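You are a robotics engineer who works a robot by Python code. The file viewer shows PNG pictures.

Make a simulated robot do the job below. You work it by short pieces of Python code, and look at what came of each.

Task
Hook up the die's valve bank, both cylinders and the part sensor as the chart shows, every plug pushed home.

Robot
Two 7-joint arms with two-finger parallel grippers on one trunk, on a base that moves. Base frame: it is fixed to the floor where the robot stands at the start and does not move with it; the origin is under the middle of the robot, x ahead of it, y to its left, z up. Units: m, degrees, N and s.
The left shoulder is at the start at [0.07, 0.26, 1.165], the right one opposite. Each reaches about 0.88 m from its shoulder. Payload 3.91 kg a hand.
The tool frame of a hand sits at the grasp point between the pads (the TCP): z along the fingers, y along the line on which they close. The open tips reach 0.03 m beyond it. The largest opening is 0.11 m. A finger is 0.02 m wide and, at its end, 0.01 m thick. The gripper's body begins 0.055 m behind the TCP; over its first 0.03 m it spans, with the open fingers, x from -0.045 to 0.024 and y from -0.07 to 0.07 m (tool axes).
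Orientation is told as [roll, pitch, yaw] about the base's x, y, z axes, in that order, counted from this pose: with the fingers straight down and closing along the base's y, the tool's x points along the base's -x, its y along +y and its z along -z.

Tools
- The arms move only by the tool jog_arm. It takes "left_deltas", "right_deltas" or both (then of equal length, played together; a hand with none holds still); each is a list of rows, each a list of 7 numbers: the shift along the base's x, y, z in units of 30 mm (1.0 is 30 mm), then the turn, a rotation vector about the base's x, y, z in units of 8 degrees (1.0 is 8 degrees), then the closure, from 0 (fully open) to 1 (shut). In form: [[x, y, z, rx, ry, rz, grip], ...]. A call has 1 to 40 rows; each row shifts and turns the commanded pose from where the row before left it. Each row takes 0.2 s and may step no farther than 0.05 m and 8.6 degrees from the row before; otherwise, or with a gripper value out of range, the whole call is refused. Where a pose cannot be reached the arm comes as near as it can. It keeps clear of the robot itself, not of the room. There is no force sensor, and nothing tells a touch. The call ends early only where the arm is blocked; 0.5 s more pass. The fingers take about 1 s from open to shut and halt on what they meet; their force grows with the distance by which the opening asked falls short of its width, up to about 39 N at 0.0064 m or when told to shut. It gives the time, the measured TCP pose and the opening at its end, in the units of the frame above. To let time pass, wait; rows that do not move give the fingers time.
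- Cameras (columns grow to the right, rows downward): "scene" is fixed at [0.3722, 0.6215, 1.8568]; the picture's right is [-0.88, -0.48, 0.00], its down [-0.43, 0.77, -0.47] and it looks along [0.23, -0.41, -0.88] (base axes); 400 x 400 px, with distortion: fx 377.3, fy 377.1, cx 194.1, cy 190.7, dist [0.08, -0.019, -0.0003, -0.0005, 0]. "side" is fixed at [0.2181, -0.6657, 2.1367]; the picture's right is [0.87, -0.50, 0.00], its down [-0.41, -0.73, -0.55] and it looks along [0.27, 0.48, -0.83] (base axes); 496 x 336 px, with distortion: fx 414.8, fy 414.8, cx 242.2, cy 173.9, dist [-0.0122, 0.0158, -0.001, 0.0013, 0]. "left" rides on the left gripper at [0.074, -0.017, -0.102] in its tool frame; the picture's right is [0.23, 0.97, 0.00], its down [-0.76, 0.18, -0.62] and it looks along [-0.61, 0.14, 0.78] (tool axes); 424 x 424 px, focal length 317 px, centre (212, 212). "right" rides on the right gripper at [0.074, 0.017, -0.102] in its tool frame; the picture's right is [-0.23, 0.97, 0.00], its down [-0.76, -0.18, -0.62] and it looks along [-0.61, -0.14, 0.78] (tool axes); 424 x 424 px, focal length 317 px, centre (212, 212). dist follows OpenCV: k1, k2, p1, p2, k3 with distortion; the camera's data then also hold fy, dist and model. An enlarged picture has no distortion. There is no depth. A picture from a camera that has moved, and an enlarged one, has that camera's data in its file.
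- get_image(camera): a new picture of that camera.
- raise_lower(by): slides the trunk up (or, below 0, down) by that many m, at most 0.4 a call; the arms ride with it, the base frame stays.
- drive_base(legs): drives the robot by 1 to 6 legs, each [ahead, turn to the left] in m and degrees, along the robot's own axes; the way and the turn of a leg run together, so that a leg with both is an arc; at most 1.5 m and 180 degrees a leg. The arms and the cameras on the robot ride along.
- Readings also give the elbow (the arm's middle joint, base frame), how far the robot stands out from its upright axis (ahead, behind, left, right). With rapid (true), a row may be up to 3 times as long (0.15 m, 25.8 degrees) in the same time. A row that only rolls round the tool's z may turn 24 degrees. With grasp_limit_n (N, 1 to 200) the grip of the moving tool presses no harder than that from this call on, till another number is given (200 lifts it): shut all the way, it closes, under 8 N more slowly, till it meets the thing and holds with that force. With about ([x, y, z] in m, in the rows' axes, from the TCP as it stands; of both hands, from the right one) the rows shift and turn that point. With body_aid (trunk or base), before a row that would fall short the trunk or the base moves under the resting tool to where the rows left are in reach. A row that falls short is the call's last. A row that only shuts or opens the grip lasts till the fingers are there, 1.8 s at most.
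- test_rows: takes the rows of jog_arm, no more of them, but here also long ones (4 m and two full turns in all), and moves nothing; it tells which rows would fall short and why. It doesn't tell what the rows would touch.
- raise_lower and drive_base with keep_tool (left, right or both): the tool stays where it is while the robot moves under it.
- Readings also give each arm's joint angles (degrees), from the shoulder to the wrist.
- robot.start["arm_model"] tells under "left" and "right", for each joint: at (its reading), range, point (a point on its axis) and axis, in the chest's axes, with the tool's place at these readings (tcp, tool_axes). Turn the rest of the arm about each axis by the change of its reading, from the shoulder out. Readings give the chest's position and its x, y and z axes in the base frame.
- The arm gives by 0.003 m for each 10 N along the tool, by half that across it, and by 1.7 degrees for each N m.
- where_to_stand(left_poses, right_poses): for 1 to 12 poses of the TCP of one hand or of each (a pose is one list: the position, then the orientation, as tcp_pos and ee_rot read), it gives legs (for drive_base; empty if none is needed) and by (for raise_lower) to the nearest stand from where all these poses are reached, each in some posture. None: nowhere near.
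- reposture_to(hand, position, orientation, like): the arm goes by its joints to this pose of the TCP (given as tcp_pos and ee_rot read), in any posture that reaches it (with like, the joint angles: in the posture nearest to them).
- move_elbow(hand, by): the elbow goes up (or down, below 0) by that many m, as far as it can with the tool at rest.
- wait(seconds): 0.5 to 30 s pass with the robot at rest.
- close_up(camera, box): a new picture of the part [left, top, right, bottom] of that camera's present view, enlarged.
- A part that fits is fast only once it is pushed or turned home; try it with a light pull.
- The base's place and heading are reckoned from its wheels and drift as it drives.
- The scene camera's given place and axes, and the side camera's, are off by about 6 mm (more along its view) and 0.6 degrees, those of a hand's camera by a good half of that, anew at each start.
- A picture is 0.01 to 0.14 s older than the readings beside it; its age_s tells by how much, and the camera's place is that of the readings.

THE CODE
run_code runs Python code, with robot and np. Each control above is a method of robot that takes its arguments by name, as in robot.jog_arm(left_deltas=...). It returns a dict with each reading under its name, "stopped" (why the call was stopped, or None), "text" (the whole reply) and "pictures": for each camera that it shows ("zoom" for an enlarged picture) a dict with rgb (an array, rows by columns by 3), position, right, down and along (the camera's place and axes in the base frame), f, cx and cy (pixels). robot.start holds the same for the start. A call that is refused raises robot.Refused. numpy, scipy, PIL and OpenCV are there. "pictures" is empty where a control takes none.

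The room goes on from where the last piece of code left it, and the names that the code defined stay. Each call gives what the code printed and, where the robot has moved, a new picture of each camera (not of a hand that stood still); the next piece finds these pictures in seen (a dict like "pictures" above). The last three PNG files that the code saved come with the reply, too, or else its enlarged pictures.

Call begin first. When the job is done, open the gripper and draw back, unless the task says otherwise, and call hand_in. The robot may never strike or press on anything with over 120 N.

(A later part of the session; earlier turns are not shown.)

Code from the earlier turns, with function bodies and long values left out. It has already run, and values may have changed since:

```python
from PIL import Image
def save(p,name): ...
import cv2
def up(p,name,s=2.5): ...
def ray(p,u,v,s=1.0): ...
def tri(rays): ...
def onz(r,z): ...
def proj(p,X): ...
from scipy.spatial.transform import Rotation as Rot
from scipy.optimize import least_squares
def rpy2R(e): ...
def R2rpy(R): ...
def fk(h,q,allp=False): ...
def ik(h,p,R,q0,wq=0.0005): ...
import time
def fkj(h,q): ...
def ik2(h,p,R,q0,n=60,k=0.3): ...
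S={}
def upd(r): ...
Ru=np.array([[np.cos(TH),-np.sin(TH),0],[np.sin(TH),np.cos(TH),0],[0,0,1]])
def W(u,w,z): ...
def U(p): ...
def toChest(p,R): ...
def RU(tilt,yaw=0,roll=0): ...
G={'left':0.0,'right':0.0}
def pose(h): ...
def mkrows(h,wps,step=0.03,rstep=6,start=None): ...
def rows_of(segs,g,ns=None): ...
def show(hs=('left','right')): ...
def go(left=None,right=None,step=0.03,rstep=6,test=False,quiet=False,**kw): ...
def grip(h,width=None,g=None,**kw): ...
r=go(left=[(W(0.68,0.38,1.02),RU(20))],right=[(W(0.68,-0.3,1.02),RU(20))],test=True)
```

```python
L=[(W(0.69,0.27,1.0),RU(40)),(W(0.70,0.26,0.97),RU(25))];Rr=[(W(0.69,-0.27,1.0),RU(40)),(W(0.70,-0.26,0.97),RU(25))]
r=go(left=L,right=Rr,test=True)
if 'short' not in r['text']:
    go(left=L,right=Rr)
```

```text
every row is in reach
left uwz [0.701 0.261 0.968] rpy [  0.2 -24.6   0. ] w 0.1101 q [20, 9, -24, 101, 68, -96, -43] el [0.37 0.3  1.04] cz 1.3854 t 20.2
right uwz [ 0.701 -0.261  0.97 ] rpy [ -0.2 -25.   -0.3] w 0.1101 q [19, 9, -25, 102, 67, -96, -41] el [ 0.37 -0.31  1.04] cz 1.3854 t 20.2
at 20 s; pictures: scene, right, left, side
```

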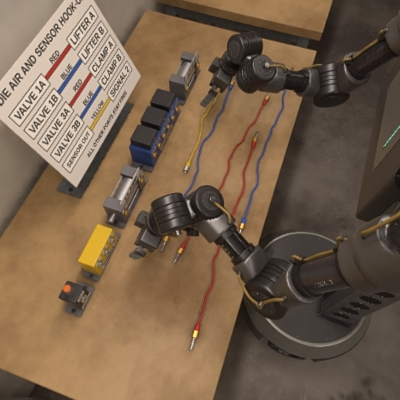

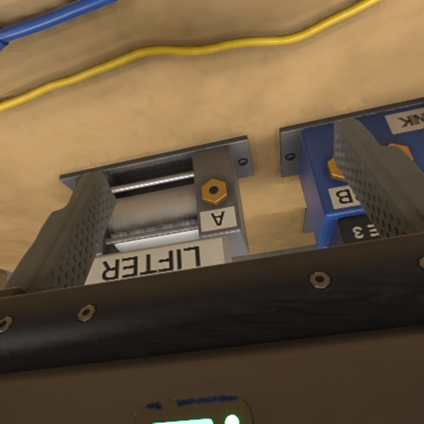

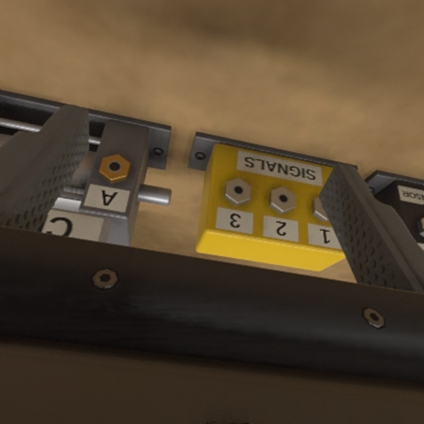

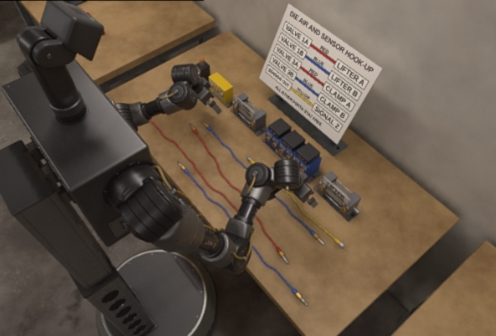

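```python
LOG=[]
def zoom(cam,c,half=35):
    Wd,Ht={'left':(424,424),'right':(424,424),'scene':(400,400),'side':(496,336)}[cam]
    c=np.clip(c,[half,half],[Wd-half,Ht-half])
    p=robot.close_up(camera=cam,box=[int(round(c[0]-half)),int(round(c[1]-half)),int(round(c[0]-half))+2*half,int(round(c[1]-half))+2*half])['pictures']['zoom']
    p['cam']=cam;p['S']=dict(S);return p
def tile(ps,name,s=2):
    ims=[Image.fromarray(np.asarray(p['rgb']).astype(np.uint8)).resize((424*s,424*s),Image.BICUBIC) for p in ps]
    o=Image.new('RGB',(424*s*len(ims),424*s))
    for i,m in enumerate(ims):o.paste(m,(424*s*i,0))
    o.save(name)
a=zoom('right',(214,192));b=zoom('left',(115,168));c=zoom('left',(282,200))
up(a,'a.png',2);up(b,'b.png',2);up(c,'c.png',2)
for p in(a,b,c):print({k:v for k,v in p.items() if k not in('rgb','S')},p['rgb'].shape)
print(S)
```

```text
{'position': array([ 0.622, -0.145,  1.031]), 'right': array([0.052, 0.994, 0.095]), 'down': array([ 0.448, -0.109,  0.887]), 'along': array([ 0.892, -0.004, -0.451]), 'f': 1921.7, 'cx': 199.9, 'cy': 333.1, 'age_s': 0.031, 'cam': 'right'} (424, 424, 3)
{'position': array([0.545, 0.336, 1.029]), 'right': array([-0.361,  0.928, -0.091]), 'down': array([0.397, 0.242, 0.885]), 'along': array([ 0.844,  0.283, -0.456]), 'f': 1921.7, 'cx': 799.5, 'cy': 478.5, 'age_s': 0.023, 'cam': 'left'} (424, 424, 3)
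{'position': array([0.545, 0.336, 1.029]), 'right': array([-0.361,  0.928, -0.091]), 'down': array([0.397, 0.242, 0.885]), 'along': array([ 0.844,  0.283, -0.456]), 'f': 1921.7, 'cx': -212.0, 'cy': 284.7, 'age_s': 0.023, 'cam': 'left'} (424, 424, 3)
{'stopped': None, 'time': 20.2, 'left_tcp_pos': [0.6509, 0.3689, 0.9676], 'left_ee_rot': [0.2, -24.6, 9.2], 'left_gripper_width': 0.1101, 'left_joint angles': [19.6, 8.9, -24.5, 100.6, 68.3, -96.2, -42.8], 'left_elbow': [0.3206, 0.359, 1.0409], 'right_tcp_pos': [0.7331, -0.146, 0.9696], 'right_ee_rot': [-0.2, -25.0, 8.9], 'right_gripper_width': 0.1101, 'right_joint angles': [19.3, 9.3, -24.9, 101.6, 67.0, -96.3, -40.9], 'right_elbow': [0.4156, -0.2468, 1.0414], 'trunk travel left (down, up)': [-0.895, 0.045], 'robot x, y, heading': [0.1495, 0.023, 9.4], 'stands out': [0.574, 0.284, 0.373, 0.376], 'chest position': [0.1484, 0.0245, 1.3854], 'chest axes': [[0.9872, 0.1594, -0.0004], [-0.1594, 0.9872, 0.0], [0.0004, 0.0001, 1.0]], "left joints allow a turn about the tool's z of": [220.0, -220.0], "right joints allow a turn about the tool's z of": [220.0, -220.0]}
at 20 s; pictures: a.png, b.png, c.png
```

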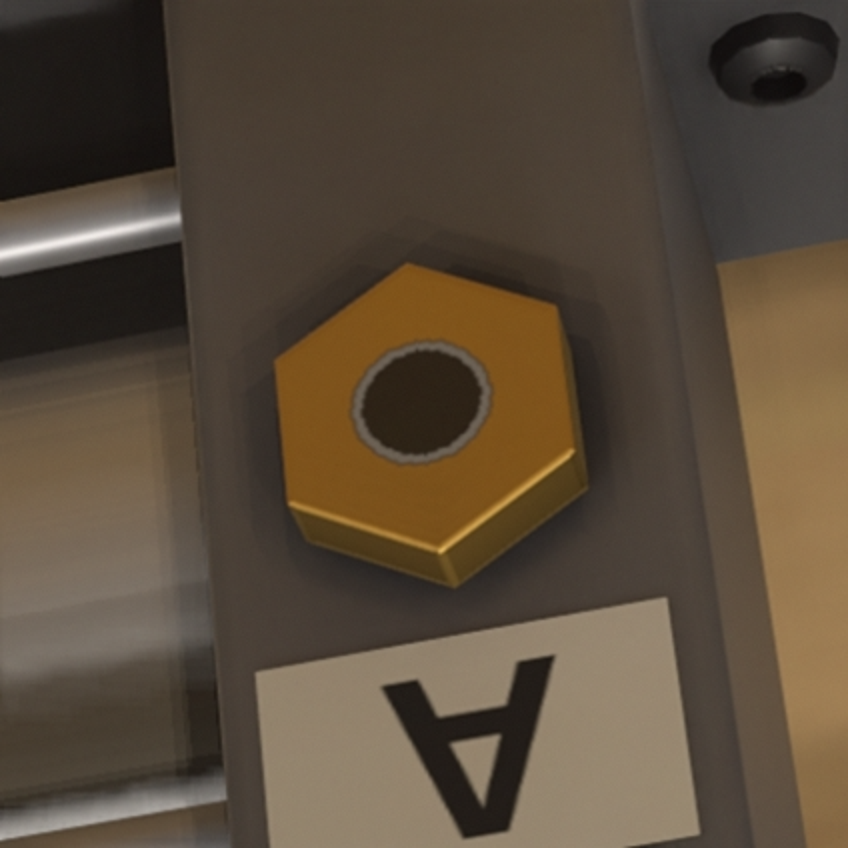

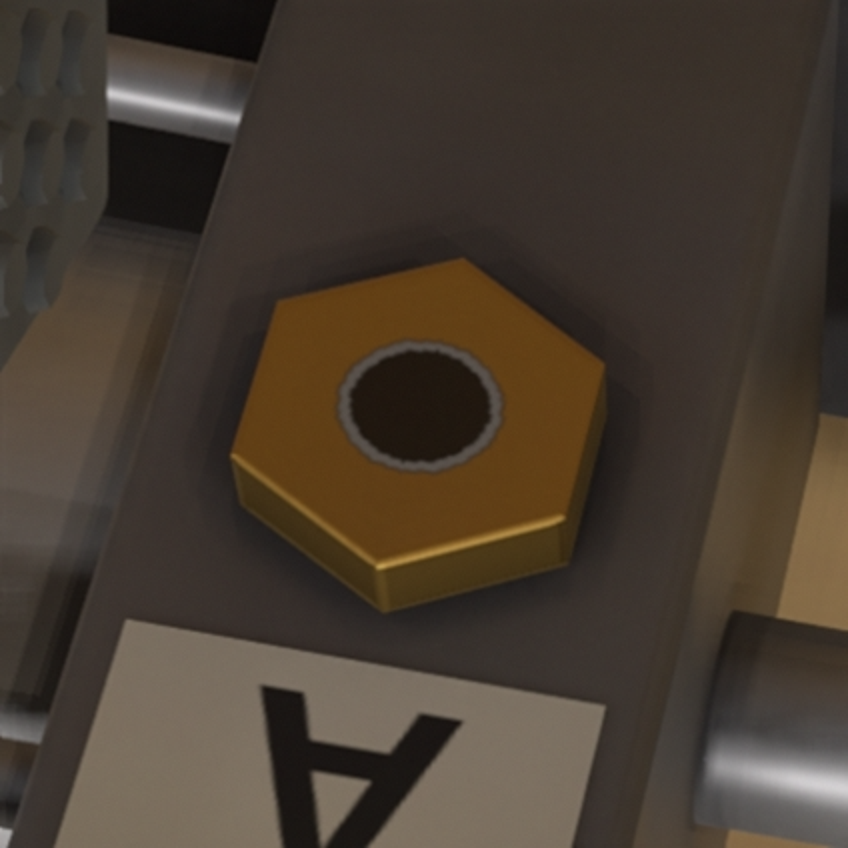

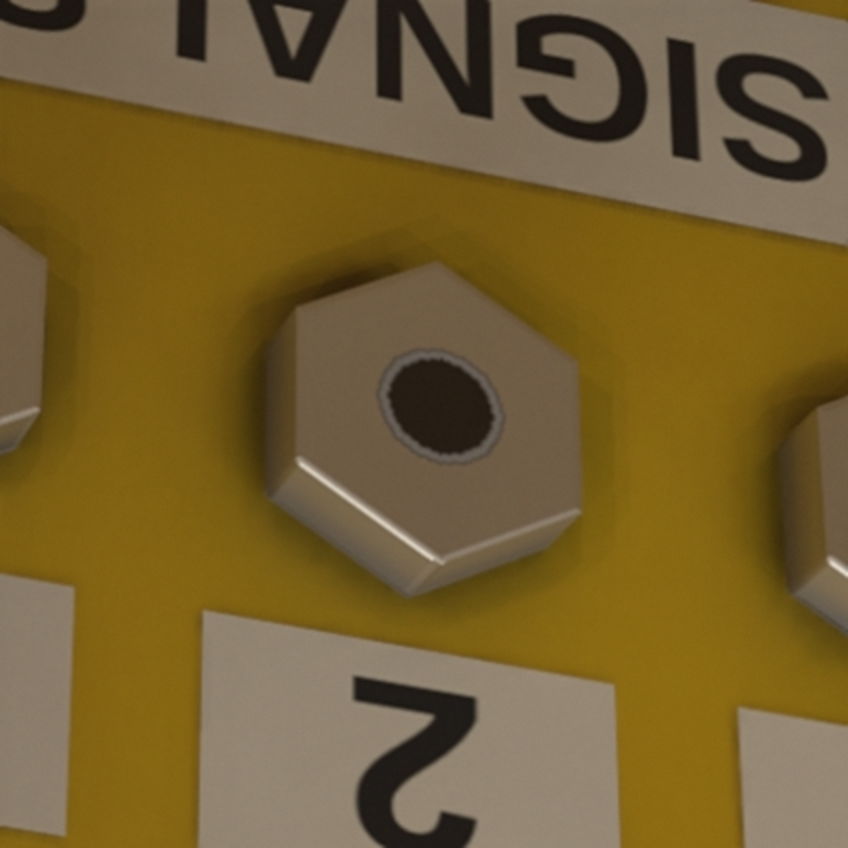

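```python
def ray(p,u,v,s=1.0):
    u=u/s;v=v/s
    x=(u-p['cx'])/p['f']; y=(v-p['cy'])/p.get('fy',p['f'])
    d=np.array(p['along'])+x*np.array(p['right'])+y*np.array(p['down'])
    return np.array(p['position'],float),d/np.linalg.norm(d)
PORT={k:W(0.789,w,z) for k,w,z in[('LB',-.387,.912),('LA',-.277,.912),('3B',-.184,.912),('3A',-.147,.912),('2B',-.110,.912),('2A',-.074,.912),('1B',-.037,.912),('1A',0,.912),('CB',.095,.912),('CA',.203,.912),('S3',.295,.921),('S2',.325,.921),('S1',.355,.921),('SE',.447,.914)]}
def findhole(p,pred,rexp,maxd=150):
    g=cv2.GaussianBlur(np.asarray(p['rgb']).astype(np.float32).max(2),(0,0),1.0)
    best=None
    for th in range(25,130,5):
        cs,_=cv2.findContours((g<th).astype(np.uint8),cv2.RETR_LIST,cv2.CHAIN_APPROX_NONE)
        for c in cs:
            if len(c)<30:continue
            (x,y),(a,b),an=cv2.fitEllipse(c);A=cv2.contourArea(c)
            if not(0.65*rexp<max(a,b)/2<1.35*rexp) or min(a,b)<0.3*max(a,b):continue
            if abs(A/(np.pi*a*b/4)-1)>0.03 or np.hypot(x-pred[0],y-pred[1])>maxd:continue
            m=np.zeros(g.shape,np.uint8);cv2.ellipse(m,((x,y),(a*.8,b*.8),an),1,-1)
            m2=np.zeros(g.shape,np.uint8);cv2.ellipse(m2,((x,y),(a*1.7,b*1.7),an),1,-1);cv2.ellipse(m2,((x,y),(a*1.1,b*1.1),an),0,-1)
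            i,o=g[m>0].mean(),np.percentile(g[m2>0],15)
            if o<1.4*i:continue
            pts=c[:,0].astype(float)-[x,y];t=np.radians(an);xx=pts@[np.cos(t),np.sin(t)];yy=pts@[-np.sin(t),np.cos(t)]
            res=np.std(np.hypot(xx/(a/2),yy/(b/2)))
            if res>0.045:continue
            sc=abs(th-(i+o)/2)/(o-i)+res*5+np.hypot(x-pred[0],y-pred[1])/300
            if best is None or sc<best[0]:best=(sc,x+.5,y+.5,a,b,an)
    return best
OBS=[];VIEWS=[]
def cor(p): return p
def survey(h,names=None,keep=True):
    full=robot.get_image(camera=h)['pictures'][h];vid=len(VIEWS)
    v={'h':h,'pic':full,'S':dict(S),'obs':{},'z':{}}
    for k,X in PORT.items():
        if names and k not in names:continue
        fc=cor(full);dep=(X-fc['position'])@fc['along']
        if dep<0.05 or dep>0.45:continue
        c=proj(fc,X)
        if not(10<c[0]<414 and 10<c[1]<275):continue
        z=zoom(h,c);pred=proj(cor(z),X)
        b=findhole(z,pred,(0.0030 if k[0]=='S' else 0.0036)*z['f']/dep,maxd=0.011*z['f']/dep)
        if b: v['obs'][k]=np.array([(b[1]-z['cx'])/z['f'],(b[2]-z['cy'])/z['f']]);v['z'][k]=(z,b,pred)
    if keep:VIEWS.append(v)
    return v
def sheet(vs,name):
    T=[]
    for v in vs:
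        for k,(z,b,pred) in v['z'].items():
            im=np.ascontiguousarray(np.asarray(z['rgb']).astype(np.uint8));cv2.ellipse(im,((b[1],b[2]),(b[3],b[4]),b[5]),(0,255,0),2);cv2.putText(im,v['h'][0]+k,(5,50),0,1.6,(255,0,0),4)
            T.append(cv2.resize(im,(150,150),interpolation=cv2.INTER_AREA))
    while len(T)%10:T.append(np.zeros((150,150,3),np.uint8))
    if T: Image.fromarray(np.vstack([np.hstack(T[i:i+10]) for i in range(0,len(T),10)])).save(name)
t0=time.time()
vs=[survey('left'),survey('right')];sheet(vs,'a.png');print(time.time()-t0)
for v in vs:
    for k,(z,b,pred) in v['z'].items():print(v['h'],k,np.round(b,1),np.round(pred))
```

```text
4.700220108032227
left CA [  0.3 246.5 160.7  54.5  68.9  92. ] [212. 212.]
right LA [  0.2 253.2 207.3  49.9  59.6  67.4] [211. 214.]
at 20 s; pictures: a.png
```

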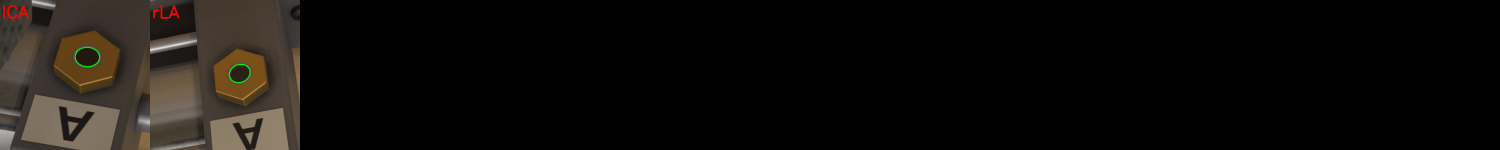

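```python
def onu(r,u):
    o,d=U(r[0]),U(r[1]);return o+d*(u-o[0])/d[0]
f=vs[0]['pic']
for k,uv in{'CA':(115,166),'S3':(237,189),'S2':(283,198)}.items(): print(k,onu(ray(f,*uv),0.789),proj(f,PORT[k]))
print(onu(ray(vs[1]['pic'],214,190),0.789))
print(findhole(c,(220,203),28))
```

```text
CA [0.789 0.205 0.904] [109.013 175.051]
S3 [0.789 0.295 0.903] [235.803 209.847]
S2 [0.789 0.332 0.903] [274.97  217.023]
[ 0.789 -0.272  0.912]
(np.float64(0.10610995588023), 220.5083465576172, 203.37295532226562, 42.37126541137695, 54.16204833984375, 124.14346313476562)
at 20 s; pictures: none, as the robot has not moved
```

```python
for k,w in(('S3',.293),('S2',.329),('S1',.366)):PORT[k]=W(0.789,w,0.912)
VIEWS.clear()
import io,contextlib
def ok(left=None,right=None,verbose=True):
    with contextlib.redirect_stdout(io.StringIO()): r=go(left=left,right=right,test=True)
    good='every row is in reach' in r['text'] and 'short' not in r['text']
    if not good and verbose:print(r['text'])
    return good
def sgo(left=None,right=None,**kw):
    if ok(left,right): go(left,right,**kw);return True
    return False
vs=[survey('left'),survey('right')]
for (u,w,z,t,y,ro) in[(0.72,0.33,0.97,25,25,0),(0.71,0.25,0.96,30,45,0),(0.67,0.22,0.98,25,0,0),(0.70,0.2,0.96,30,-35,0),(0.72,0.33,0.96,30,-40,0)]:
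    if sgo([(W(u,w,z),RU(t,y,ro))],[(W(u,-w,z),RU(t,-y,-ro))]):
        vs+=[survey('left'),survey('right')];print([list(v['obs']) for v in vs[-2:]])
sheet(vs,'a.png')
```

```text
left uwz [0.721 0.331 0.97 ] rpy [ -0.1 -25.   25. ] w 0.1101 q [24, 16, -27, 94, 66, -96, -16] el [0.39 0.35 1.06] cz 1.3855 t 21.7
right uwz [ 0.72  -0.331  0.97 ] rpy [  0.2 -24.8 -25.1] w 0.1101 q [24, 16, -28, 94, 70, -96, -18] el [ 0.39 -0.35  1.06] cz 1.3855 t 21.7
[['S3', 'S2', 'S1', 'SE'], ['LB']]
left uwz [0.71  0.249 0.961] rpy [ -0.1 -30.3  45.2] w 0.1101 q [39, 22, -70, 92, 68, -106, 38] el [0.45 0.38 1.11] cz 1.3851 t 23.2
right uwz [ 0.71  -0.249  0.961] rpy [  0.  -30.2 -45. ] w 0.1101 q [39, 22, -70, 92, 68, -106, 37] el [ 0.45 -0.38  1.11] cz 1.3851 t 23.2
[['CA', 'S3', 'S2', 'S1', 'SE'], ['LB', 'LA']]
left uwz [0.67 0.22 0.98] rpy [  0.1 -24.9  -0.5] w 0.1101 q [19, 16, -39, 109, 61, -100, -21] el [0.37 0.34 1.04] cz 1.3851 t 25.2
right uwz [ 0.671 -0.221  0.981] rpy [ -0.1 -24.7   0.5] w 0.1101 q [19, 16, -39, 110, 61, -100, -21] el [ 0.37 -0.35  1.04] cz 1.3851 t 25.2
[['CA', 'S3', 'S2'], ['LA', '3B', '3A']]
left uwz [0.694 0.206 0.964] rpy [ -0.7 -28.9 -26.3] w 0.1101 q [15, -10, -2, 103, 51, -94, -74] el [0.34 0.2  1.03] cz 1.3851 t 26.8
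right uwz [ 0.691 -0.206  0.965] rpy [  0.7 -28.9  25.7] w 0.1101 q [15, -10, -3, 104, 52, -94, -74] el [ 0.34 -0.19  1.04] cz 1.3851 t 26.8
[['CB', 'CA', 'S3'], ['3B', '3A', '2B', '2A']]
left uwz [0.719 0.328 0.961] rpy [  0.  -29.9 -39.8] w 0.1101 q [27, -7, 24, 91, 50, -102, -109] el [0.42 0.23 1.06] cz 1.3857 t 29.1
right uwz [ 0.72  -0.329  0.962] rpy [ -0.1 -30.3  40. ] w 0.1101 q [27, -8, 25, 91, 48, -102, -108] el [ 0.42 -0.22  1.06] cz 1.3857 t 29.1
[['CA', 'S3', 'S2', 'S1'], ['LB', 'LA', '3B', '3A']]
at 29 s; pictures: scene, right, left, side, a.png
```

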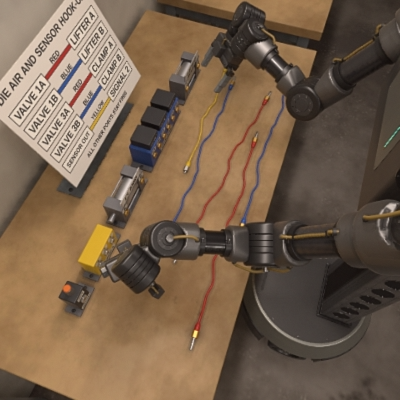

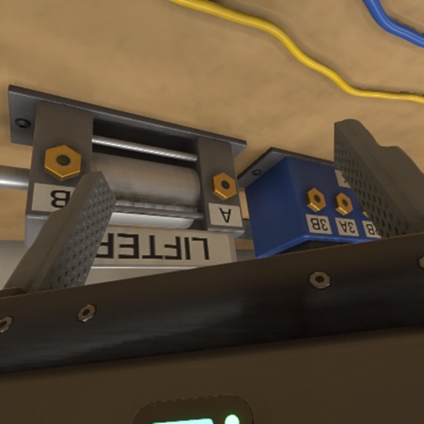

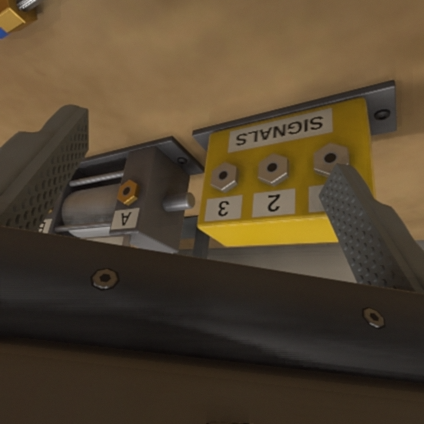

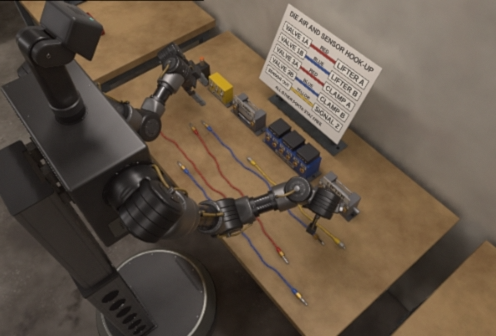

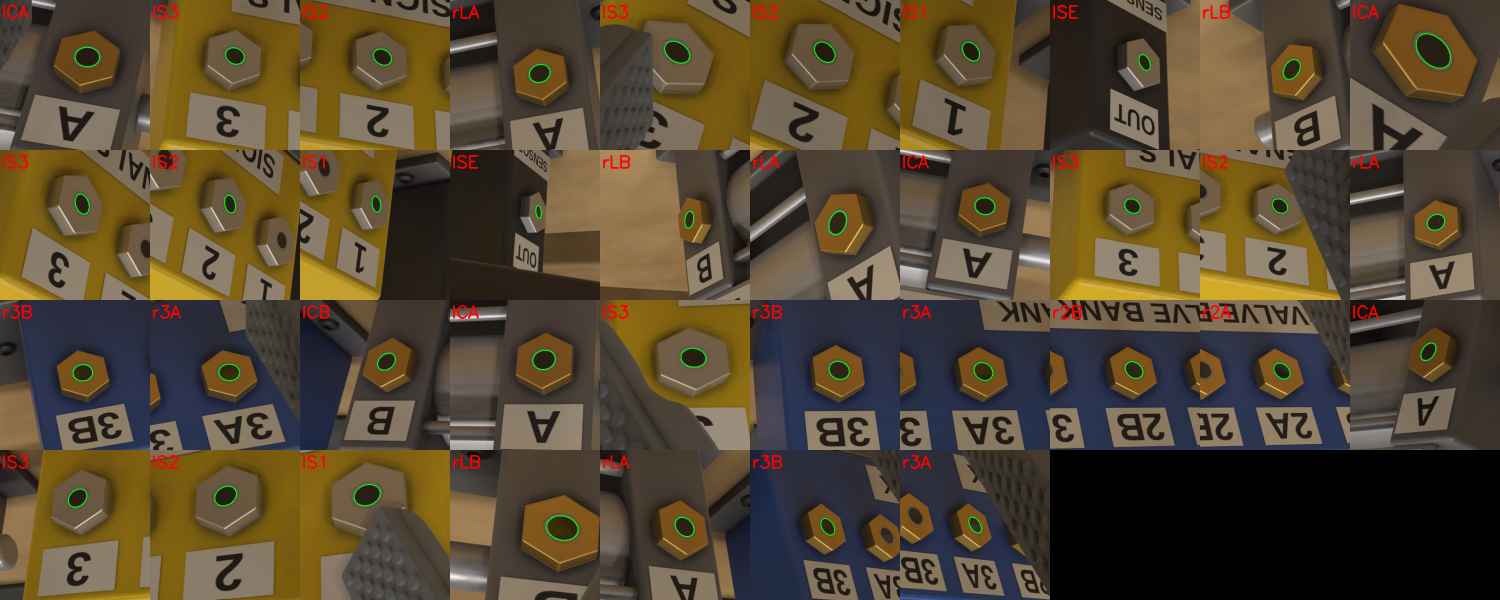

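```python
sgo([(W(0.70,0.30,0.98),RU(30,0))],[(W(0.70,-0.30,0.98),RU(30,0))])
for h in('left','right'):
    r=upd(robot.move_elbow(hand=h,by=0.08));print(r['text'][-200:] if r['stopped'] else '');
show()
vs=[survey('left'),survey('right')]
for (u,w,z,t,y,ro) in[(0.70,0.12,0.97,25,0,0),(0.72,0.03,0.97,25,15,0),(0.72,0.08,0.96,35,-20,0),(0.70,0.28,0.98,30,0,0)]:
    if sgo([(W(u,w,z),RU(t,y,ro))],None):
        vs+=[survey('left')];print([list(v['obs']) for v in vs[-1:]])
sheet(vs,'a.png')
```

```text
left uwz [0.7   0.301 0.978] rpy [  0.1 -29.8  -0.1] w 0.1101 q [17, 4, -11, 104, 68, -92, -56] el [0.36 0.28 1.03] cz 1.3844 t 31.2
right uwz [ 0.699 -0.3    0.978] rpy [ -0.2 -29.9  -0.1] w 0.1101 q [17, 5, -13, 104, 72, -92, -59] el [ 0.36 -0.29  1.03] cz 1.3844 t 31.2


left uwz [0.7   0.299 0.98 ] rpy [  0.1 -29.8   0.1] w 0.1101 q [19, 6, -14, 103, 80, -93, -64] el [0.37 0.29 1.04] cz 1.3847 t 32.8
right uwz [ 0.701 -0.3    0.979] rpy [ -0.2 -29.9   0.1] w 0.1101 q [19, 6, -15, 103, 80, -93, -65] el [ 0.37 -0.29  1.04] cz 1.3847 t 32.8
left uwz [0.7   0.121 0.971] rpy [  0.1 -25.5   0. ] w 0.1101 q [27, 7, -51, 96, 67, -96, -16] el [0.41 0.28 1.06] cz 1.3848 t 34.5
[['CB', 'CA', 'S3']]
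left uwz [0.72  0.03  0.968] rpy [  0.1 -24.8  14.7] w 0.1101 q [37, -5, -62, 76, 70, -97, 5] el [0.46 0.2  1.1 ] cz 1.3845 t 35.8
[['1A', 'CB']]
left uwz [0.72  0.08  0.961] rpy [ -0.1 -35.  -19.8] w 0.1101 q [13, -6, -19, 98, 4, -78, -5] el [0.33 0.21 1.03] cz 1.3844 t 38.5
[['1A', 'CB']]
left uwz [0.701 0.28  0.98 ] rpy [  0.  -30.   -0.3] w 0.1101 q [11, -2, 4, 109, 4, -90, -9] el [0.32 0.25 1.02] cz 1.3856 t 40.4
[['CA', 'S3', 'S2', 'S1']]
at 40 s; pictures: scene, right, left, side, a.png
```

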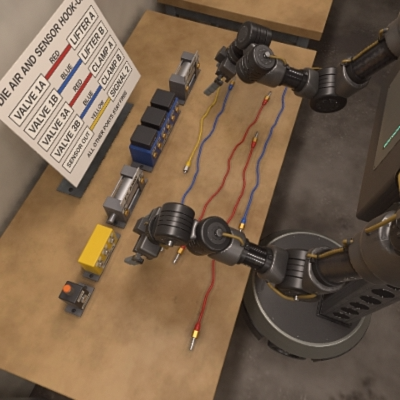

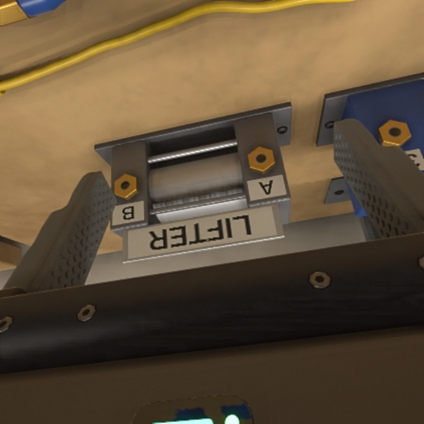

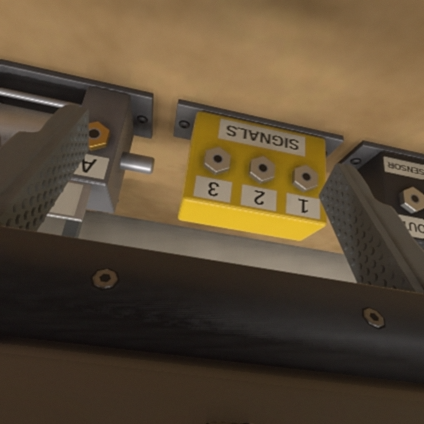

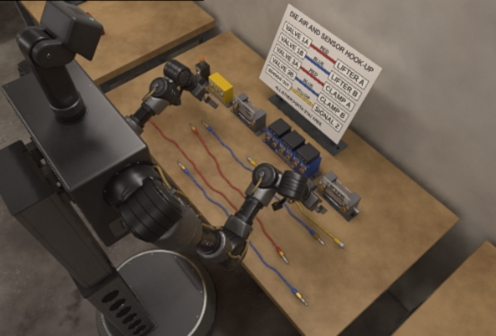

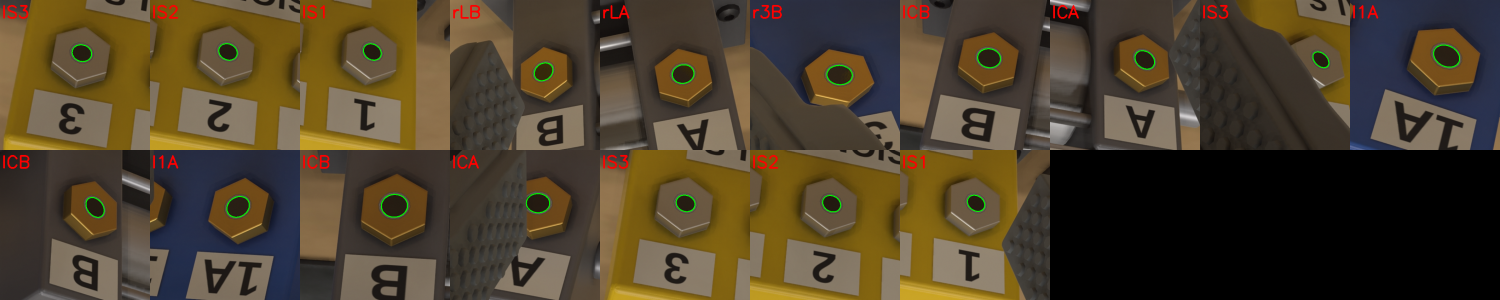

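```python
vs=[]
for (u,w,z,t,y,ro) in[(0.70,-0.12,0.97,25,0,0),(0.72,-0.05,0.97,25,-15,0),(0.72,-0.06,0.96,35,20,0),(0.70,-0.09,0.99,20,0,-20),(0.70,-0.28,0.98,30,0,0)]:
    if sgo(None,[(W(u,w,z),RU(t,y,ro))]):
        vs+=[survey('right')];print([list(v['obs']) for v in vs[-1:]])
for (u,w,z,t,y,ro) in[(0.72,0.40,0.97,25,0,0),(0.72,0.42,0.98,20,15,20),(0.70,0.36,0.98,25,0,-20),(0.70,0.30,0.98,30,0,0)]:
    if sgo([(W(u,w,z),RU(t,y,ro))],[(W(u,-w+.06,z),RU(t,-y,-ro))]):
        vs+=[survey('left'),survey('right')];print([list(v['obs']) for v in vs[-2:]])
sheet(vs,'a.png')
def camR(p): 
    M=np.array([p['right'],p['down'],p['along']],float).T
    u_,_,vt=np.linalg.svd(M);return u_@vt
HE={'left':np.zeros(6),'right':np.zeros(6)}
def cor(p,h=None):
    h=h or p.get('cam');
    if h is None:return p
    R=camR(p);q=dict(p);q['position']=np.array(p['position'])+R@HE[h][:3];R=R@Rot.from_rotvec(HE[h][3:]).as_matrix()
    q['right'],q['down'],q['along']=R.T;return q
def BA(verbose=True):
    names=list(PORT);V=[v for v in VIEWS if v['obs']]
    P00=np.array([PORT[k] for k in names])
    def unpack(x): return x[:12].reshape(2,6),x[12:12+3*len(names)].reshape(-1,3),x[12+3*len(names):].reshape(-1,6)
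    def f(x,parts=False):
        he,P,dv=unpack(x);r1=[];
        for v,d in zip(V,dv):
            e=he[0 if v['h']=='left' else 1];R=camR(v['pic']);o=np.array(v['pic']['position'])+R@e[:3];R=R@Rot.from_rotvec(e[3:]).as_matrix()
            t=np.array(v['S'][v['h']+'_tcp_pos']);dR=Rot.from_rotvec(d[3:]).as_matrix();o=t+d[:3]+dR@(o-t);R=dR@R
            for k,m in v['obs'].items():
                c=R.T@(P[names.index(k)]-o);r1+=list((c[:2]/c[2]-m)*1921/0.7)
        r2=(dv/[.0006,.0006,.0006,.0025,.0025,.0025]).ravel();r3=(he/[.004,.004,.004,.007,.007,.007]).ravel();r4=((P-P00)/0.05).ravel()
        if parts:return np.array(r1),dv
        return np.r_[r1,r2,r3,r4]
    x0=np.r_[HE['left'],HE['right'],P00.ravel(),np.zeros(6*len(V))]
    s=least_squares(f,x0,x_scale=1e-3,loss='soft_l1',f_scale=2)
    he,P,dv=unpack(s.x);C=np.linalg.inv(s.jac.T@s.jac);sd=np.sqrt(np.diag(C))
    HE['left'],HE['right']=he
    for k,p,e in zip(names,P,sd[12:12+3*len(names)].reshape(-1,3)):
        PORT[k]=p
        if verbose:print(k,np.round(U(p)*1000,1),np.round(e*1000,1))
    r1,dv=f(s.x,True);print('rms px',np.sqrt(np.mean(r1**2))*.7,'pose noise mm',dv[:,:3].std(0)*1000,'deg',np.degrees(dv[:,3:].std(0)))
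    for i in(0,1):print('HE mm',he[i,:3]*1000,'deg',np.degrees(he[i,3:]),'sd',sd[6*i:6*i+3]*1000,np.degrees(sd[6*i+3:6*i+6]))
BA()
```

```text
right uwz [ 0.699 -0.12   0.97 ] rpy [  0.2 -24.9  -0.2] w 0.1101 q [27, 6, -50, 96, 66, -96, -16] el [ 0.41 -0.28  1.06] cz 1.386 t 42.0
[['3B', '3A', '2B', '2A']]
right uwz [ 0.722 -0.05   0.97 ] rpy [ -0.1 -25.  -15.2] w 0.1101 q [37, -2, -63, 79, 70, -98, 5] el [ 0.46 -0.22  1.09] cz 1.3858 t 43.1
[['LA', '3A', '2B', '2A', '1B']]
right uwz [ 0.72  -0.061  0.959] rpy [  0.  -34.8  20.4] w 0.1101 q [14, -9, -22, 96, 18, -77, -16] el [ 0.34 -0.19  1.03] cz 1.3858 t 45.4
[['3A', '2B', '2A', '1B', '1A']]
right uwz [ 0.699 -0.09   0.991] rpy [-20.1 -20.5  -0.2] w 0.1101 q [43, 7, -72, 88, 41, -114, 25] el [ 0.48 -0.28  1.12] cz 1.3856 t 47.4
[['LB', '3B', '3A', '2B', '2A']]
right uwz [ 0.701 -0.281  0.979] rpy [ -0.1 -30.1   0.4] w 0.1101 q [13, 3, -8, 107, 43, -90, -35] el [ 0.33 -0.28  1.02] cz 1.3856 t 49.4
[['LA']]
left uwz [0.72  0.4   0.969] rpy [  0.1 -25.   -0.1] w 0.1101 q [21, -2, 27, 97, 0, -92, -26] el [0.38 0.26 1.04] cz 1.3856 t 50.8
right uwz [ 0.721 -0.339  0.969] rpy [ -0.1 -24.7  -0.1] w 0.1101 q [19, 2, 3, 98, 39, -93, -42] el [ 0.37 -0.27  1.04] cz 1.3856 t 50.8
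[['S1'], ['LB', 'LA']]
left uwz [0.721 0.42  0.98 ] rpy [ 19.9 -20.2  15.2] w 0.1101 q [23, 24, -18, 92, 13, -100, 18] el [0.38 0.41 1.08] cz 1.3856 t 52.4
right uwz [ 0.72  -0.359  0.98 ] rpy [-19.9 -20.2 -15.2] w 0.1101 q [31, 27, -44, 92, 46, -107, 7] el [ 0.42 -0.41  1.1 ] cz 1.3856 t 52.4
[['SE'], ['LB']]
left uwz [0.7   0.359 0.981] rpy [-20.1 -24.8   0.1] w 0.1101 q [30, -13, 47, 98, 5, -107, -50] el [0.42 0.2  1.07] cz 1.3853 t 55.1
right uwz [ 0.7   -0.302  0.98 ] rpy [ 19.9 -25.1   0.4] w 0.1101 q [22, -10, 23, 101, 39, -106, -62] el [ 0.39 -0.21  1.05] cz 1.3853 t 55.1
[['S3', 'S2', 'S1'], ['LA', '3B', '2B']]
left uwz [0.7   0.301 0.979] rpy [  0.3 -30.1  -0.5] w 0.1101 q [12, -1, 3, 108, 22, -90, -26] el [0.33 0.26 1.02] cz 1.3855 t 57.0
right uwz [ 0.7   -0.238  0.979] rpy [ -0.3 -30.1  -0. ] w 0.1101 q [14, 7, -21, 107, 44, -90, -22] el [ 0.34 -0.29  1.03] cz 1.3855 t 57.0
[['S3', 'S2', 'S1'], ['LB', 'LA', '3B']]
LB [ 790.4 -380.8  909. ] [0.9 0.7 1.1]
LA [ 789.6 -273.1  909.1] [0.6 0.7 1. ]
3B [ 789.  -179.4  909.1] [0.6 0.7 1. ]
3A [ 788.8 -143.4  909.1] [0.6 0.7 1. ]
2B [ 788.5 -105.5  909.1] [0.7 0.6 1. ]
2A [788.4 -69.5 909. ] [0.8 0.6 1.1]
1B [788.1 -31.4 909. ] [0.9 0.6 1.1]
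1A [788.6   4.9 908.7] [1.  0.7 1.2]
CB [787.9  98.9 909. ] [0.8 0.8 1.1]
CA [787.3 206.8 909.1] [0.6 0.8 1.1]
S3 [786.8 293.7 909.2] [0.6 0.7 1.1]
S2 [786.7 327.6 909.2] [0.7 0.7 1.1]
S1 [786.6 361.6 909.2] [0.7 0.6 1.2]
SE [786.3 452.8 909.1] [1.1 1.1 1.4]
rms px 0.1089904930069832 pose noise mm [0.495 0.581 0.51 ] deg [0.047 0.053 0.052]
HE mm [-0.975  2.097  5.497] deg [-0.193 -0.017  0.006] sd [0.737 1.126 0.651] [0.134 0.172 0.106]
HE mm [-1.669 -1.409 -3.918] deg [ 0.079  0.309 -0.238] sd [0.832 1.071 0.636] [0.13  0.162 0.106]
at 57 s; pictures: scene, right, left, side, a.png
```

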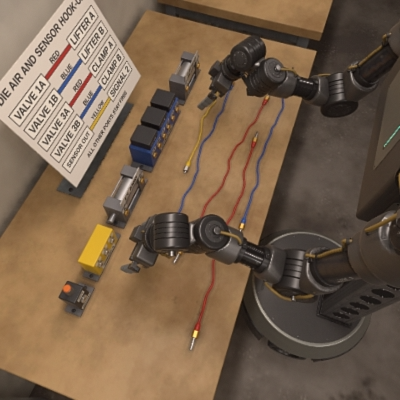

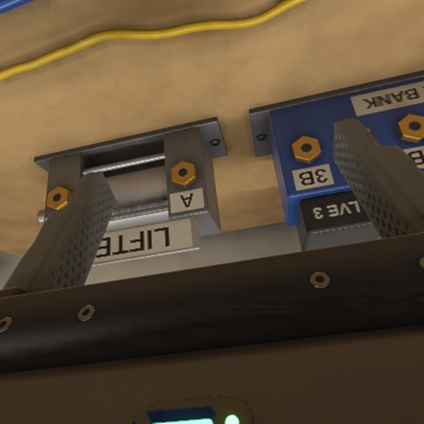

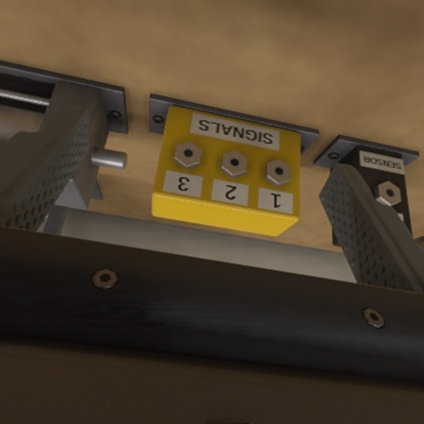

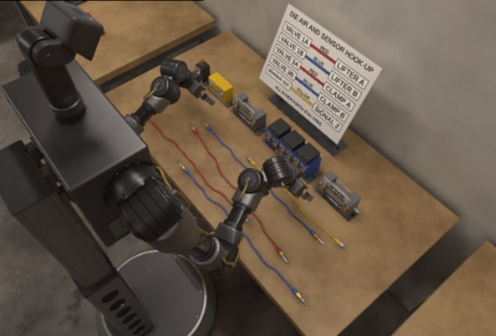

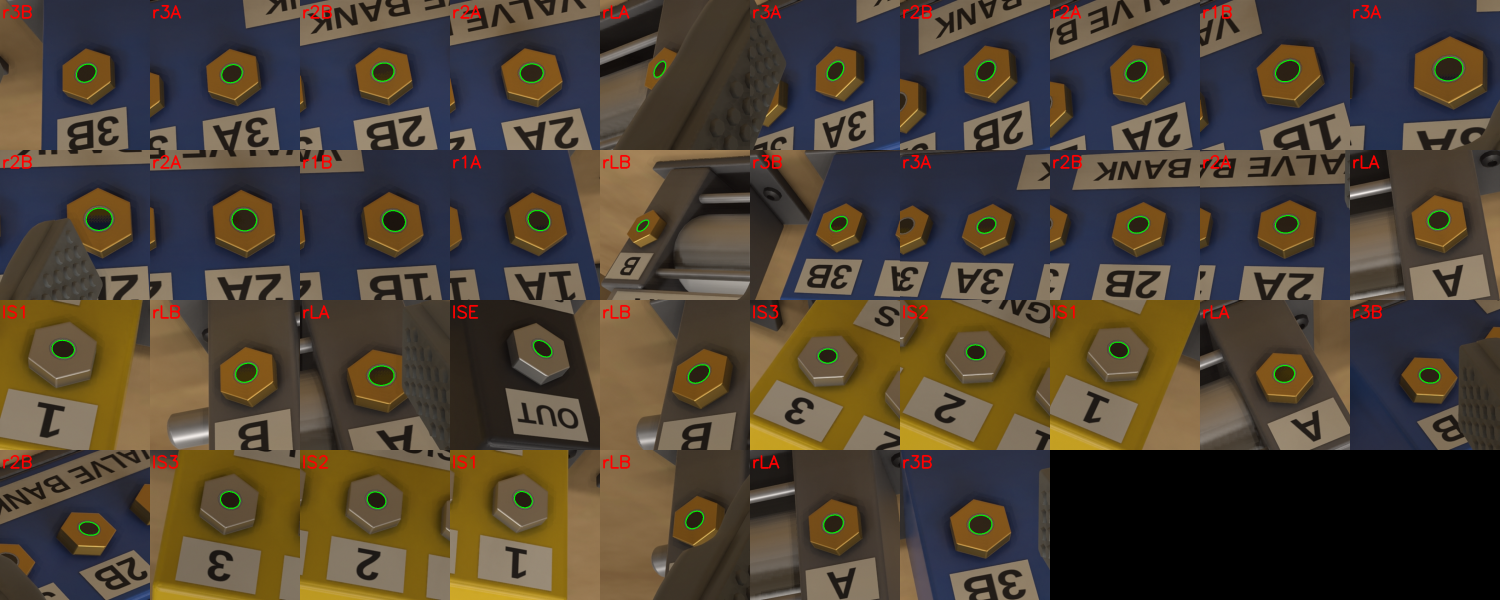

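```python
def sim(h,wps,q=None):
    q=S[h+'_joint angles'] if q is None else q
    for p,R in wps:
        q,e,m,ps=ik2(h,*toChest(p,R),q);print('   ',np.round(q),round(e,3))
for nm,wp in {'YL':[(W(0.70,0.2,0.97),RU(25,40)),(W(0.695,0.0,0.95),RU(10,90)),(W(0.695,-0.01,0.895),RU(10,90)),(W(0.695,-0.01,0.95),RU(10,90)),(W(0.70,0.45,0.95),RU(10,80)),(W(0.72,0.45,0.94),RU(10,0)),(W(0.77,0.453,0.932),RU(10,0))],
 'YR at .2':[(W(0.70,0.28,0.95),RU(20,-40)),(W(0.70,0.2,0.93),RU(10,-90)),(W(0.70,0.2,0.895),RU(10,-90))],
 'YR at .3':[(W(0.70,0.3,0.95),RU(20,-40)),(W(0.70,0.3,0.93),RU(10,-90)),(W(0.70,0.3,0.895),RU(10,-90))],
 'YR at .05':[(W(0.70,0.28,0.95),RU(20,-40)),(W(0.70,0.2,0.93),RU(10,-90)),(W(0.70,0.05,0.895),RU(10,-90))],
 'S2':[(W(0.70,0.3,0.94),RU(20)),(W(0.72,0.328,0.932),RU(10)),(W(0.77,0.328,0.932),RU(10))],
 '1A':[(W(0.665,0.225,0.93),RU(15,60)),(W(0.665,0.225,0.895),RU(10,90)),(W(0.68,0.005,0.94),RU(10,45)),(W(0.71,0.005,0.932),RU(10)),(W(0.77,0.005,0.932),RU(10))],
 }.items():
    print(nm,ok(left=wp));sim('left',wp)
f=cor(seen['right'],'right');g=cor(seen['left'],'left')
print('lifter label top',onu(ray(f,192,247),0.793),'base front',onu(ray(f,217,119),0.789))
f=cor(VIEWS[-1]['pic'],'right')
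print('signals top',onu(ray(g,230,208),0.792))
```

```text
left hand would fall short: row 3, 4 (row 3: the arm would meet the robot's body; short by 0.055 m and 0.0 degrees; another posture of the arm reaches the last pose; with body_aid the robot looks for a place from which the rows are in reach)
YL False
    [  28.   16.  -45.   99.   21. -105.   60.] 0.0
    [  37.  -14.  -46.   63.   33. -109.  101.] 0.0
    [ 35. -18. -41.  51.  30. -97. 102.] 0.0
    [  38.  -15.  -46.   61.   33. -108.  101.] 0.0
    [  24.   16.    1.   83.   19. -106.   55.] 0.0
    [ 27.   7.  27.  80. -12. -99. -16.] 0.0
    [ 34.  11.  23.  65. -18. -91.  -8.] 0.0
YR at .2 True
    [  19.   -6.   12.   96.   27. -103.  -76.] 0.0
    [  23.   -7.    2.   85.   10. -108.  -99.] 0.0
    [  22.   -8.    5.   80.    4. -102.  -96.] 0.0
YR at .3 True
    [  20.   -6.   15.   96.   25. -103.  -77.] 0.0
    [  25.   -3.   17.   84.   -1. -110. -103.] 0.0
    [  25.   -4.   21.   79.  -10. -104.  -98.] 0.0
left hand would fall short: row 3 (row 3: the arm would meet the robot's body; short by 0.048 m and 0.0 degrees; another posture of the arm reaches the last pose; with body_aid the robot looks for a place from which the rows are in reach)
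YR at .05 False
    [  19.   -6.   12.   96.   27. -103.  -76.] 0.0
    [  23.   -7.    2.   85.   10. -108.  -99.] 0.0
    [ 24. -15. -10.  72.   4. -96. -79.] 0.0
S2 True
    [ 15.   2.  -1.  99.  27. -94. -26.] 0.0
    [  22.    4.    1.   87.   24. -100.  -26.] 0.0
    [ 30.   3.   2.  74.  24. -94. -27.] 0.0
1A True
    [  21.   13.  -34.   96.   21. -108.   69.] 0.0
    [  21.    8.  -28.   86.   25. -107.   90.] 0.0
    [  30.   -9.  -44.   76.   17. -105.   71.] 0.0
    [ 28. -11. -30.  74.  -1. -96.  33.] 0.0
    [ 40. -13. -23.  55. -24. -87.  50.] 0.0
lifter label top [ 0.793 -0.273  0.968] base front [ 0.789 -0.243  0.867]
signals top [0.792 0.328 0.942]
at 57 s; pictures: scene, side
```

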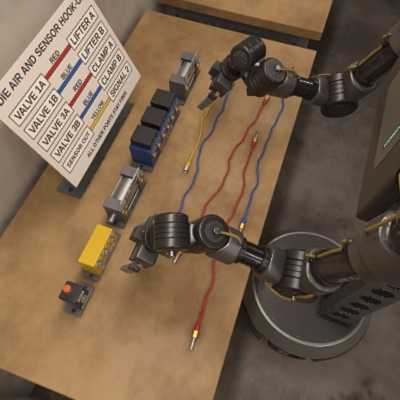

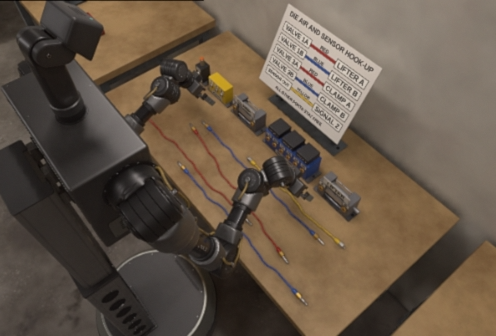

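```python
if sgo([(W(0.63,0.30,1.0),RU(35,10))],[(W(0.66,-0.27,1.0),RU(35,0))]):
    r=upd(robot.drive_base(legs=[[0,-13]]));show();print(S['robot x, y, heading'])
    wp=[(W(0.68,0.12,0.98),RU(25,45)),(W(0.695,0.0,0.96),RU(10,90)),(W(0.695,-0.01,0.895),RU(10,90))]
    print(ok(wp));sim('left',wp)
```

```text
left uwz [0.63  0.3   1.001] rpy [ -0.3 -35.   10.2] w 0.1101 q [2, 19, -18, 124, 29, -90, 5] el [0.26 0.38 1.02] cz 1.3845 t 58.1
right uwz [ 0.659 -0.273  1.001] rpy [  0.5 -34.7  -0.2] w 0.1101 q [7, 8, -15, 119, 44, -90, -27] el [ 0.3  -0.31  1.01] cz 1.3845 t 58.1
left uwz [0.685 0.185 1.   ] rpy [ -0.2 -35.   -2.7] w 0.1101 q [2, 19, -18, 124, 29, -90, 5] el [0.34 0.33 1.03] cz 1.3846 t 60.0
right uwz [ 0.584 -0.379  1.   ] rpy [  0.2 -35.  -13. ] w 0.1101 q [7, 8, -15, 120, 44, -90, -27] el [ 0.22 -0.34  1.01] cz 1.3846 t 60.0
[0.1484, 0.0229, -3.7]
left hand would fall short: row 1, 2, 3 (row 1: joint 6 at its end (1 is at the shoulder); short by 0.003 m and 2.0 degrees; another posture of the arm reaches the last pose; with body_aid the robot looks for a place from which the rows are in reach)
False
    [  23.   20.  -42.  109.   10. -115.   84.] 0.013
    [  31.    0.  -37.   84.   24. -115.  113.] 0.028
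    [  30.   -3.  -40.   71.   36. -107.  103.] 0.0
at 60 s; pictures: scene, right, left, side
```

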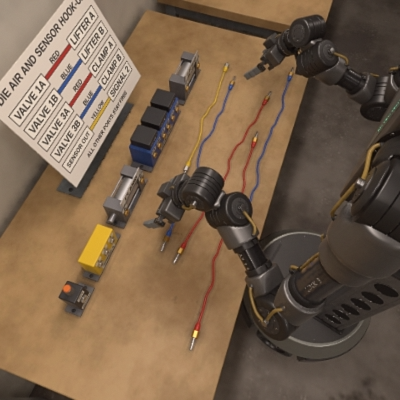

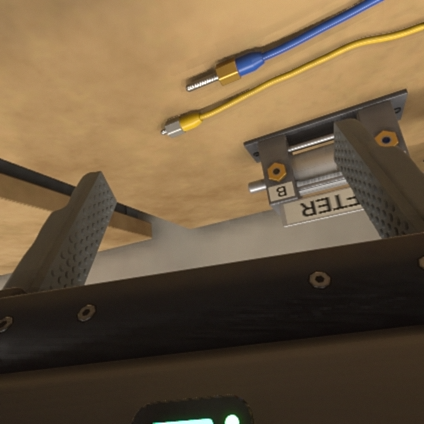

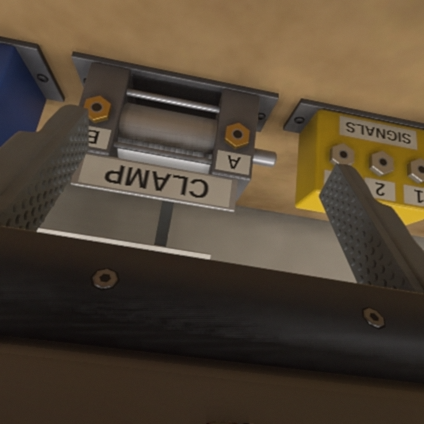

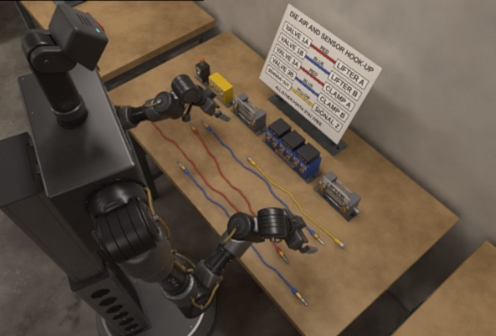

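```python
def camfit(v,prior=(.0006,.001)):
    # best pose of this view against the port map
    p=cor(v['pic'],v['h']);R=camR(p);o=np.array(p['position']);t=np.array(v['S'][v['h']+'_tcp_pos'])
    def mk(d):
        dR=Rot.from_rotvec(d[3:]).as_matrix();return t+d[:3]+dR@(o-t),dR@R
    def f(d):
        oo,RR=mk(d);r=[]
        for k,m in v['obs'].items():
            c=RR.T@(PORT[k]-oo);r+=list((c[:2]/c[2]-m)*1921/0.7)
        return np.r_[r,d[:3]/prior[0],d[3:]/prior[1]]
    s=least_squares(f,np.zeros(6),x_scale=1e-3);return s.x,mk(s.x)
def reloc(vs,apply=True):
    names=list(PORT);P=np.array([PORT[k] for k in names]);c0=P.mean(0);vs=[v for v in vs if v['obs']]
    def mv(x): return (P-c0)@Rot.from_rotvec([0,0,x[2]]).as_matrix().T+c0+[x[0],x[1],0]
    def f(x):
        Q=mv(x);r=[]
        for v,d in zip(vs,x[3:].reshape(-1,6)):
            p=cor(v['pic'],v['h']);t=np.array(v['S'][v['h']+'_tcp_pos']);dR=Rot.from_rotvec(d[3:]).as_matrix();o=t+d[:3]+dR@(p['position']-t);R=dR@camR(p)
            for k,m in v['obs'].items():
                c=R.T@(Q[names.index(k)]-o);r+=list((c[:2]/c[2]-m)*1921/0.7)
            r+=list(d[:3]/.0006)+list(d[3:]/.0012)
        return np.r_[r,x[:2]/.01,x[2]/.02]
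    s=least_squares(f,np.zeros(3+6*len(vs)),x_scale=1e-3);print('reloc mm',U([s.x[0],s.x[1],0])[:2]*1000,'deg',np.degrees(s.x[2]),'cost',s.cost)
    if apply:
        for k,q in zip(names,mv(s.x)):PORT[k]=q
def rowyaw():
    d=U(PORT['SE'])-U(PORT['LB']);return np.degrees(np.arctan2(-d[0],d[1]))
vs=[survey('left',keep=False),survey('right',keep=False)];print([list(v['obs']) for v in vs]);reloc(vs);print(rowyaw())
za=zoom('right',(183,125));zb=zoom('right',(226,74),45);up(za,'a.png',2);up(zb,'b.png',2)
```

```text
[['CB', 'CA', 'S3', 'S2'], ['LB', 'LA']]
reloc mm [1.331 0.865] deg -0.04314450351289779 cost 1.2311953890112344
0.23797103914767645
at 60 s; pictures: a.png, b.png
```

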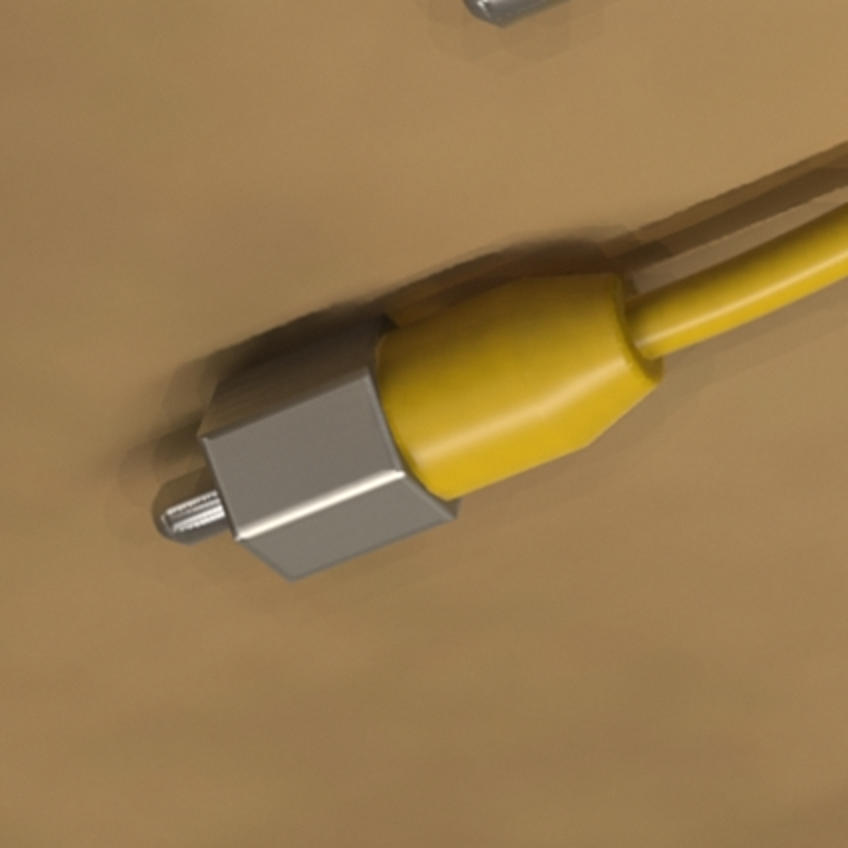

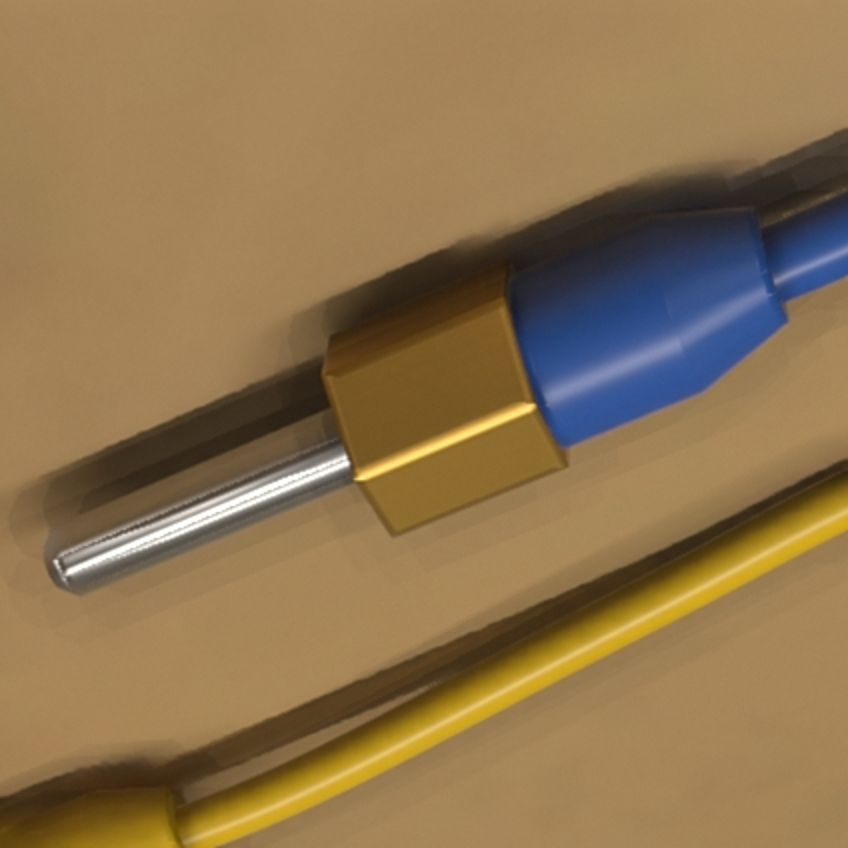

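```python
r=upd(robot.raise_lower(by=0.04));show()
def zat(h,X,half=35):
    full=cor(robot.get_image(camera=h)['pictures'][h],h);return zoom(h,proj(full,X),half)
YR=onz(ray(cor(za),400,430,2),0.870);BR=onz(ray(cor(zb),400,400,2),0.870);print(U(YR),U(BR))
sgo(None,[(W(0.66,-0.39,0.96),RU(20,-45))])
za2=zat('right',YR,40);zb2=zat('right',BR,55);up(za2,'a.png',2);up(zb2,'b.png',2)
```

```text
left uwz [0.686 0.185 1.04 ] rpy [ -0.1 -35.   -2.6] w 0.1101 q [3, 19, -18, 124, 28, -91, 6] el [0.34 0.34 1.06] cz 1.4218 t 61.1
right uwz [ 0.585 -0.38   1.041] rpy [  0.2 -35.  -13. ] w 0.1101 q [7, 9, -15, 120, 43, -90, -25] el [ 0.22 -0.34  1.05] cz 1.4218 t 61.1
[ 0.71  -0.448  0.87 ] [ 0.665 -0.386  0.87 ]
right uwz [ 0.66  -0.389  0.961] rpy [  0.1 -19.8 -45.2] w 0.1101 q [25, 8, -29, 83, 52, -92, 6] el [ 0.33 -0.35  1.09] cz 1.4231 t 62.9
at 63 s; pictures: scene, right, left, side, a.png, b.png
```

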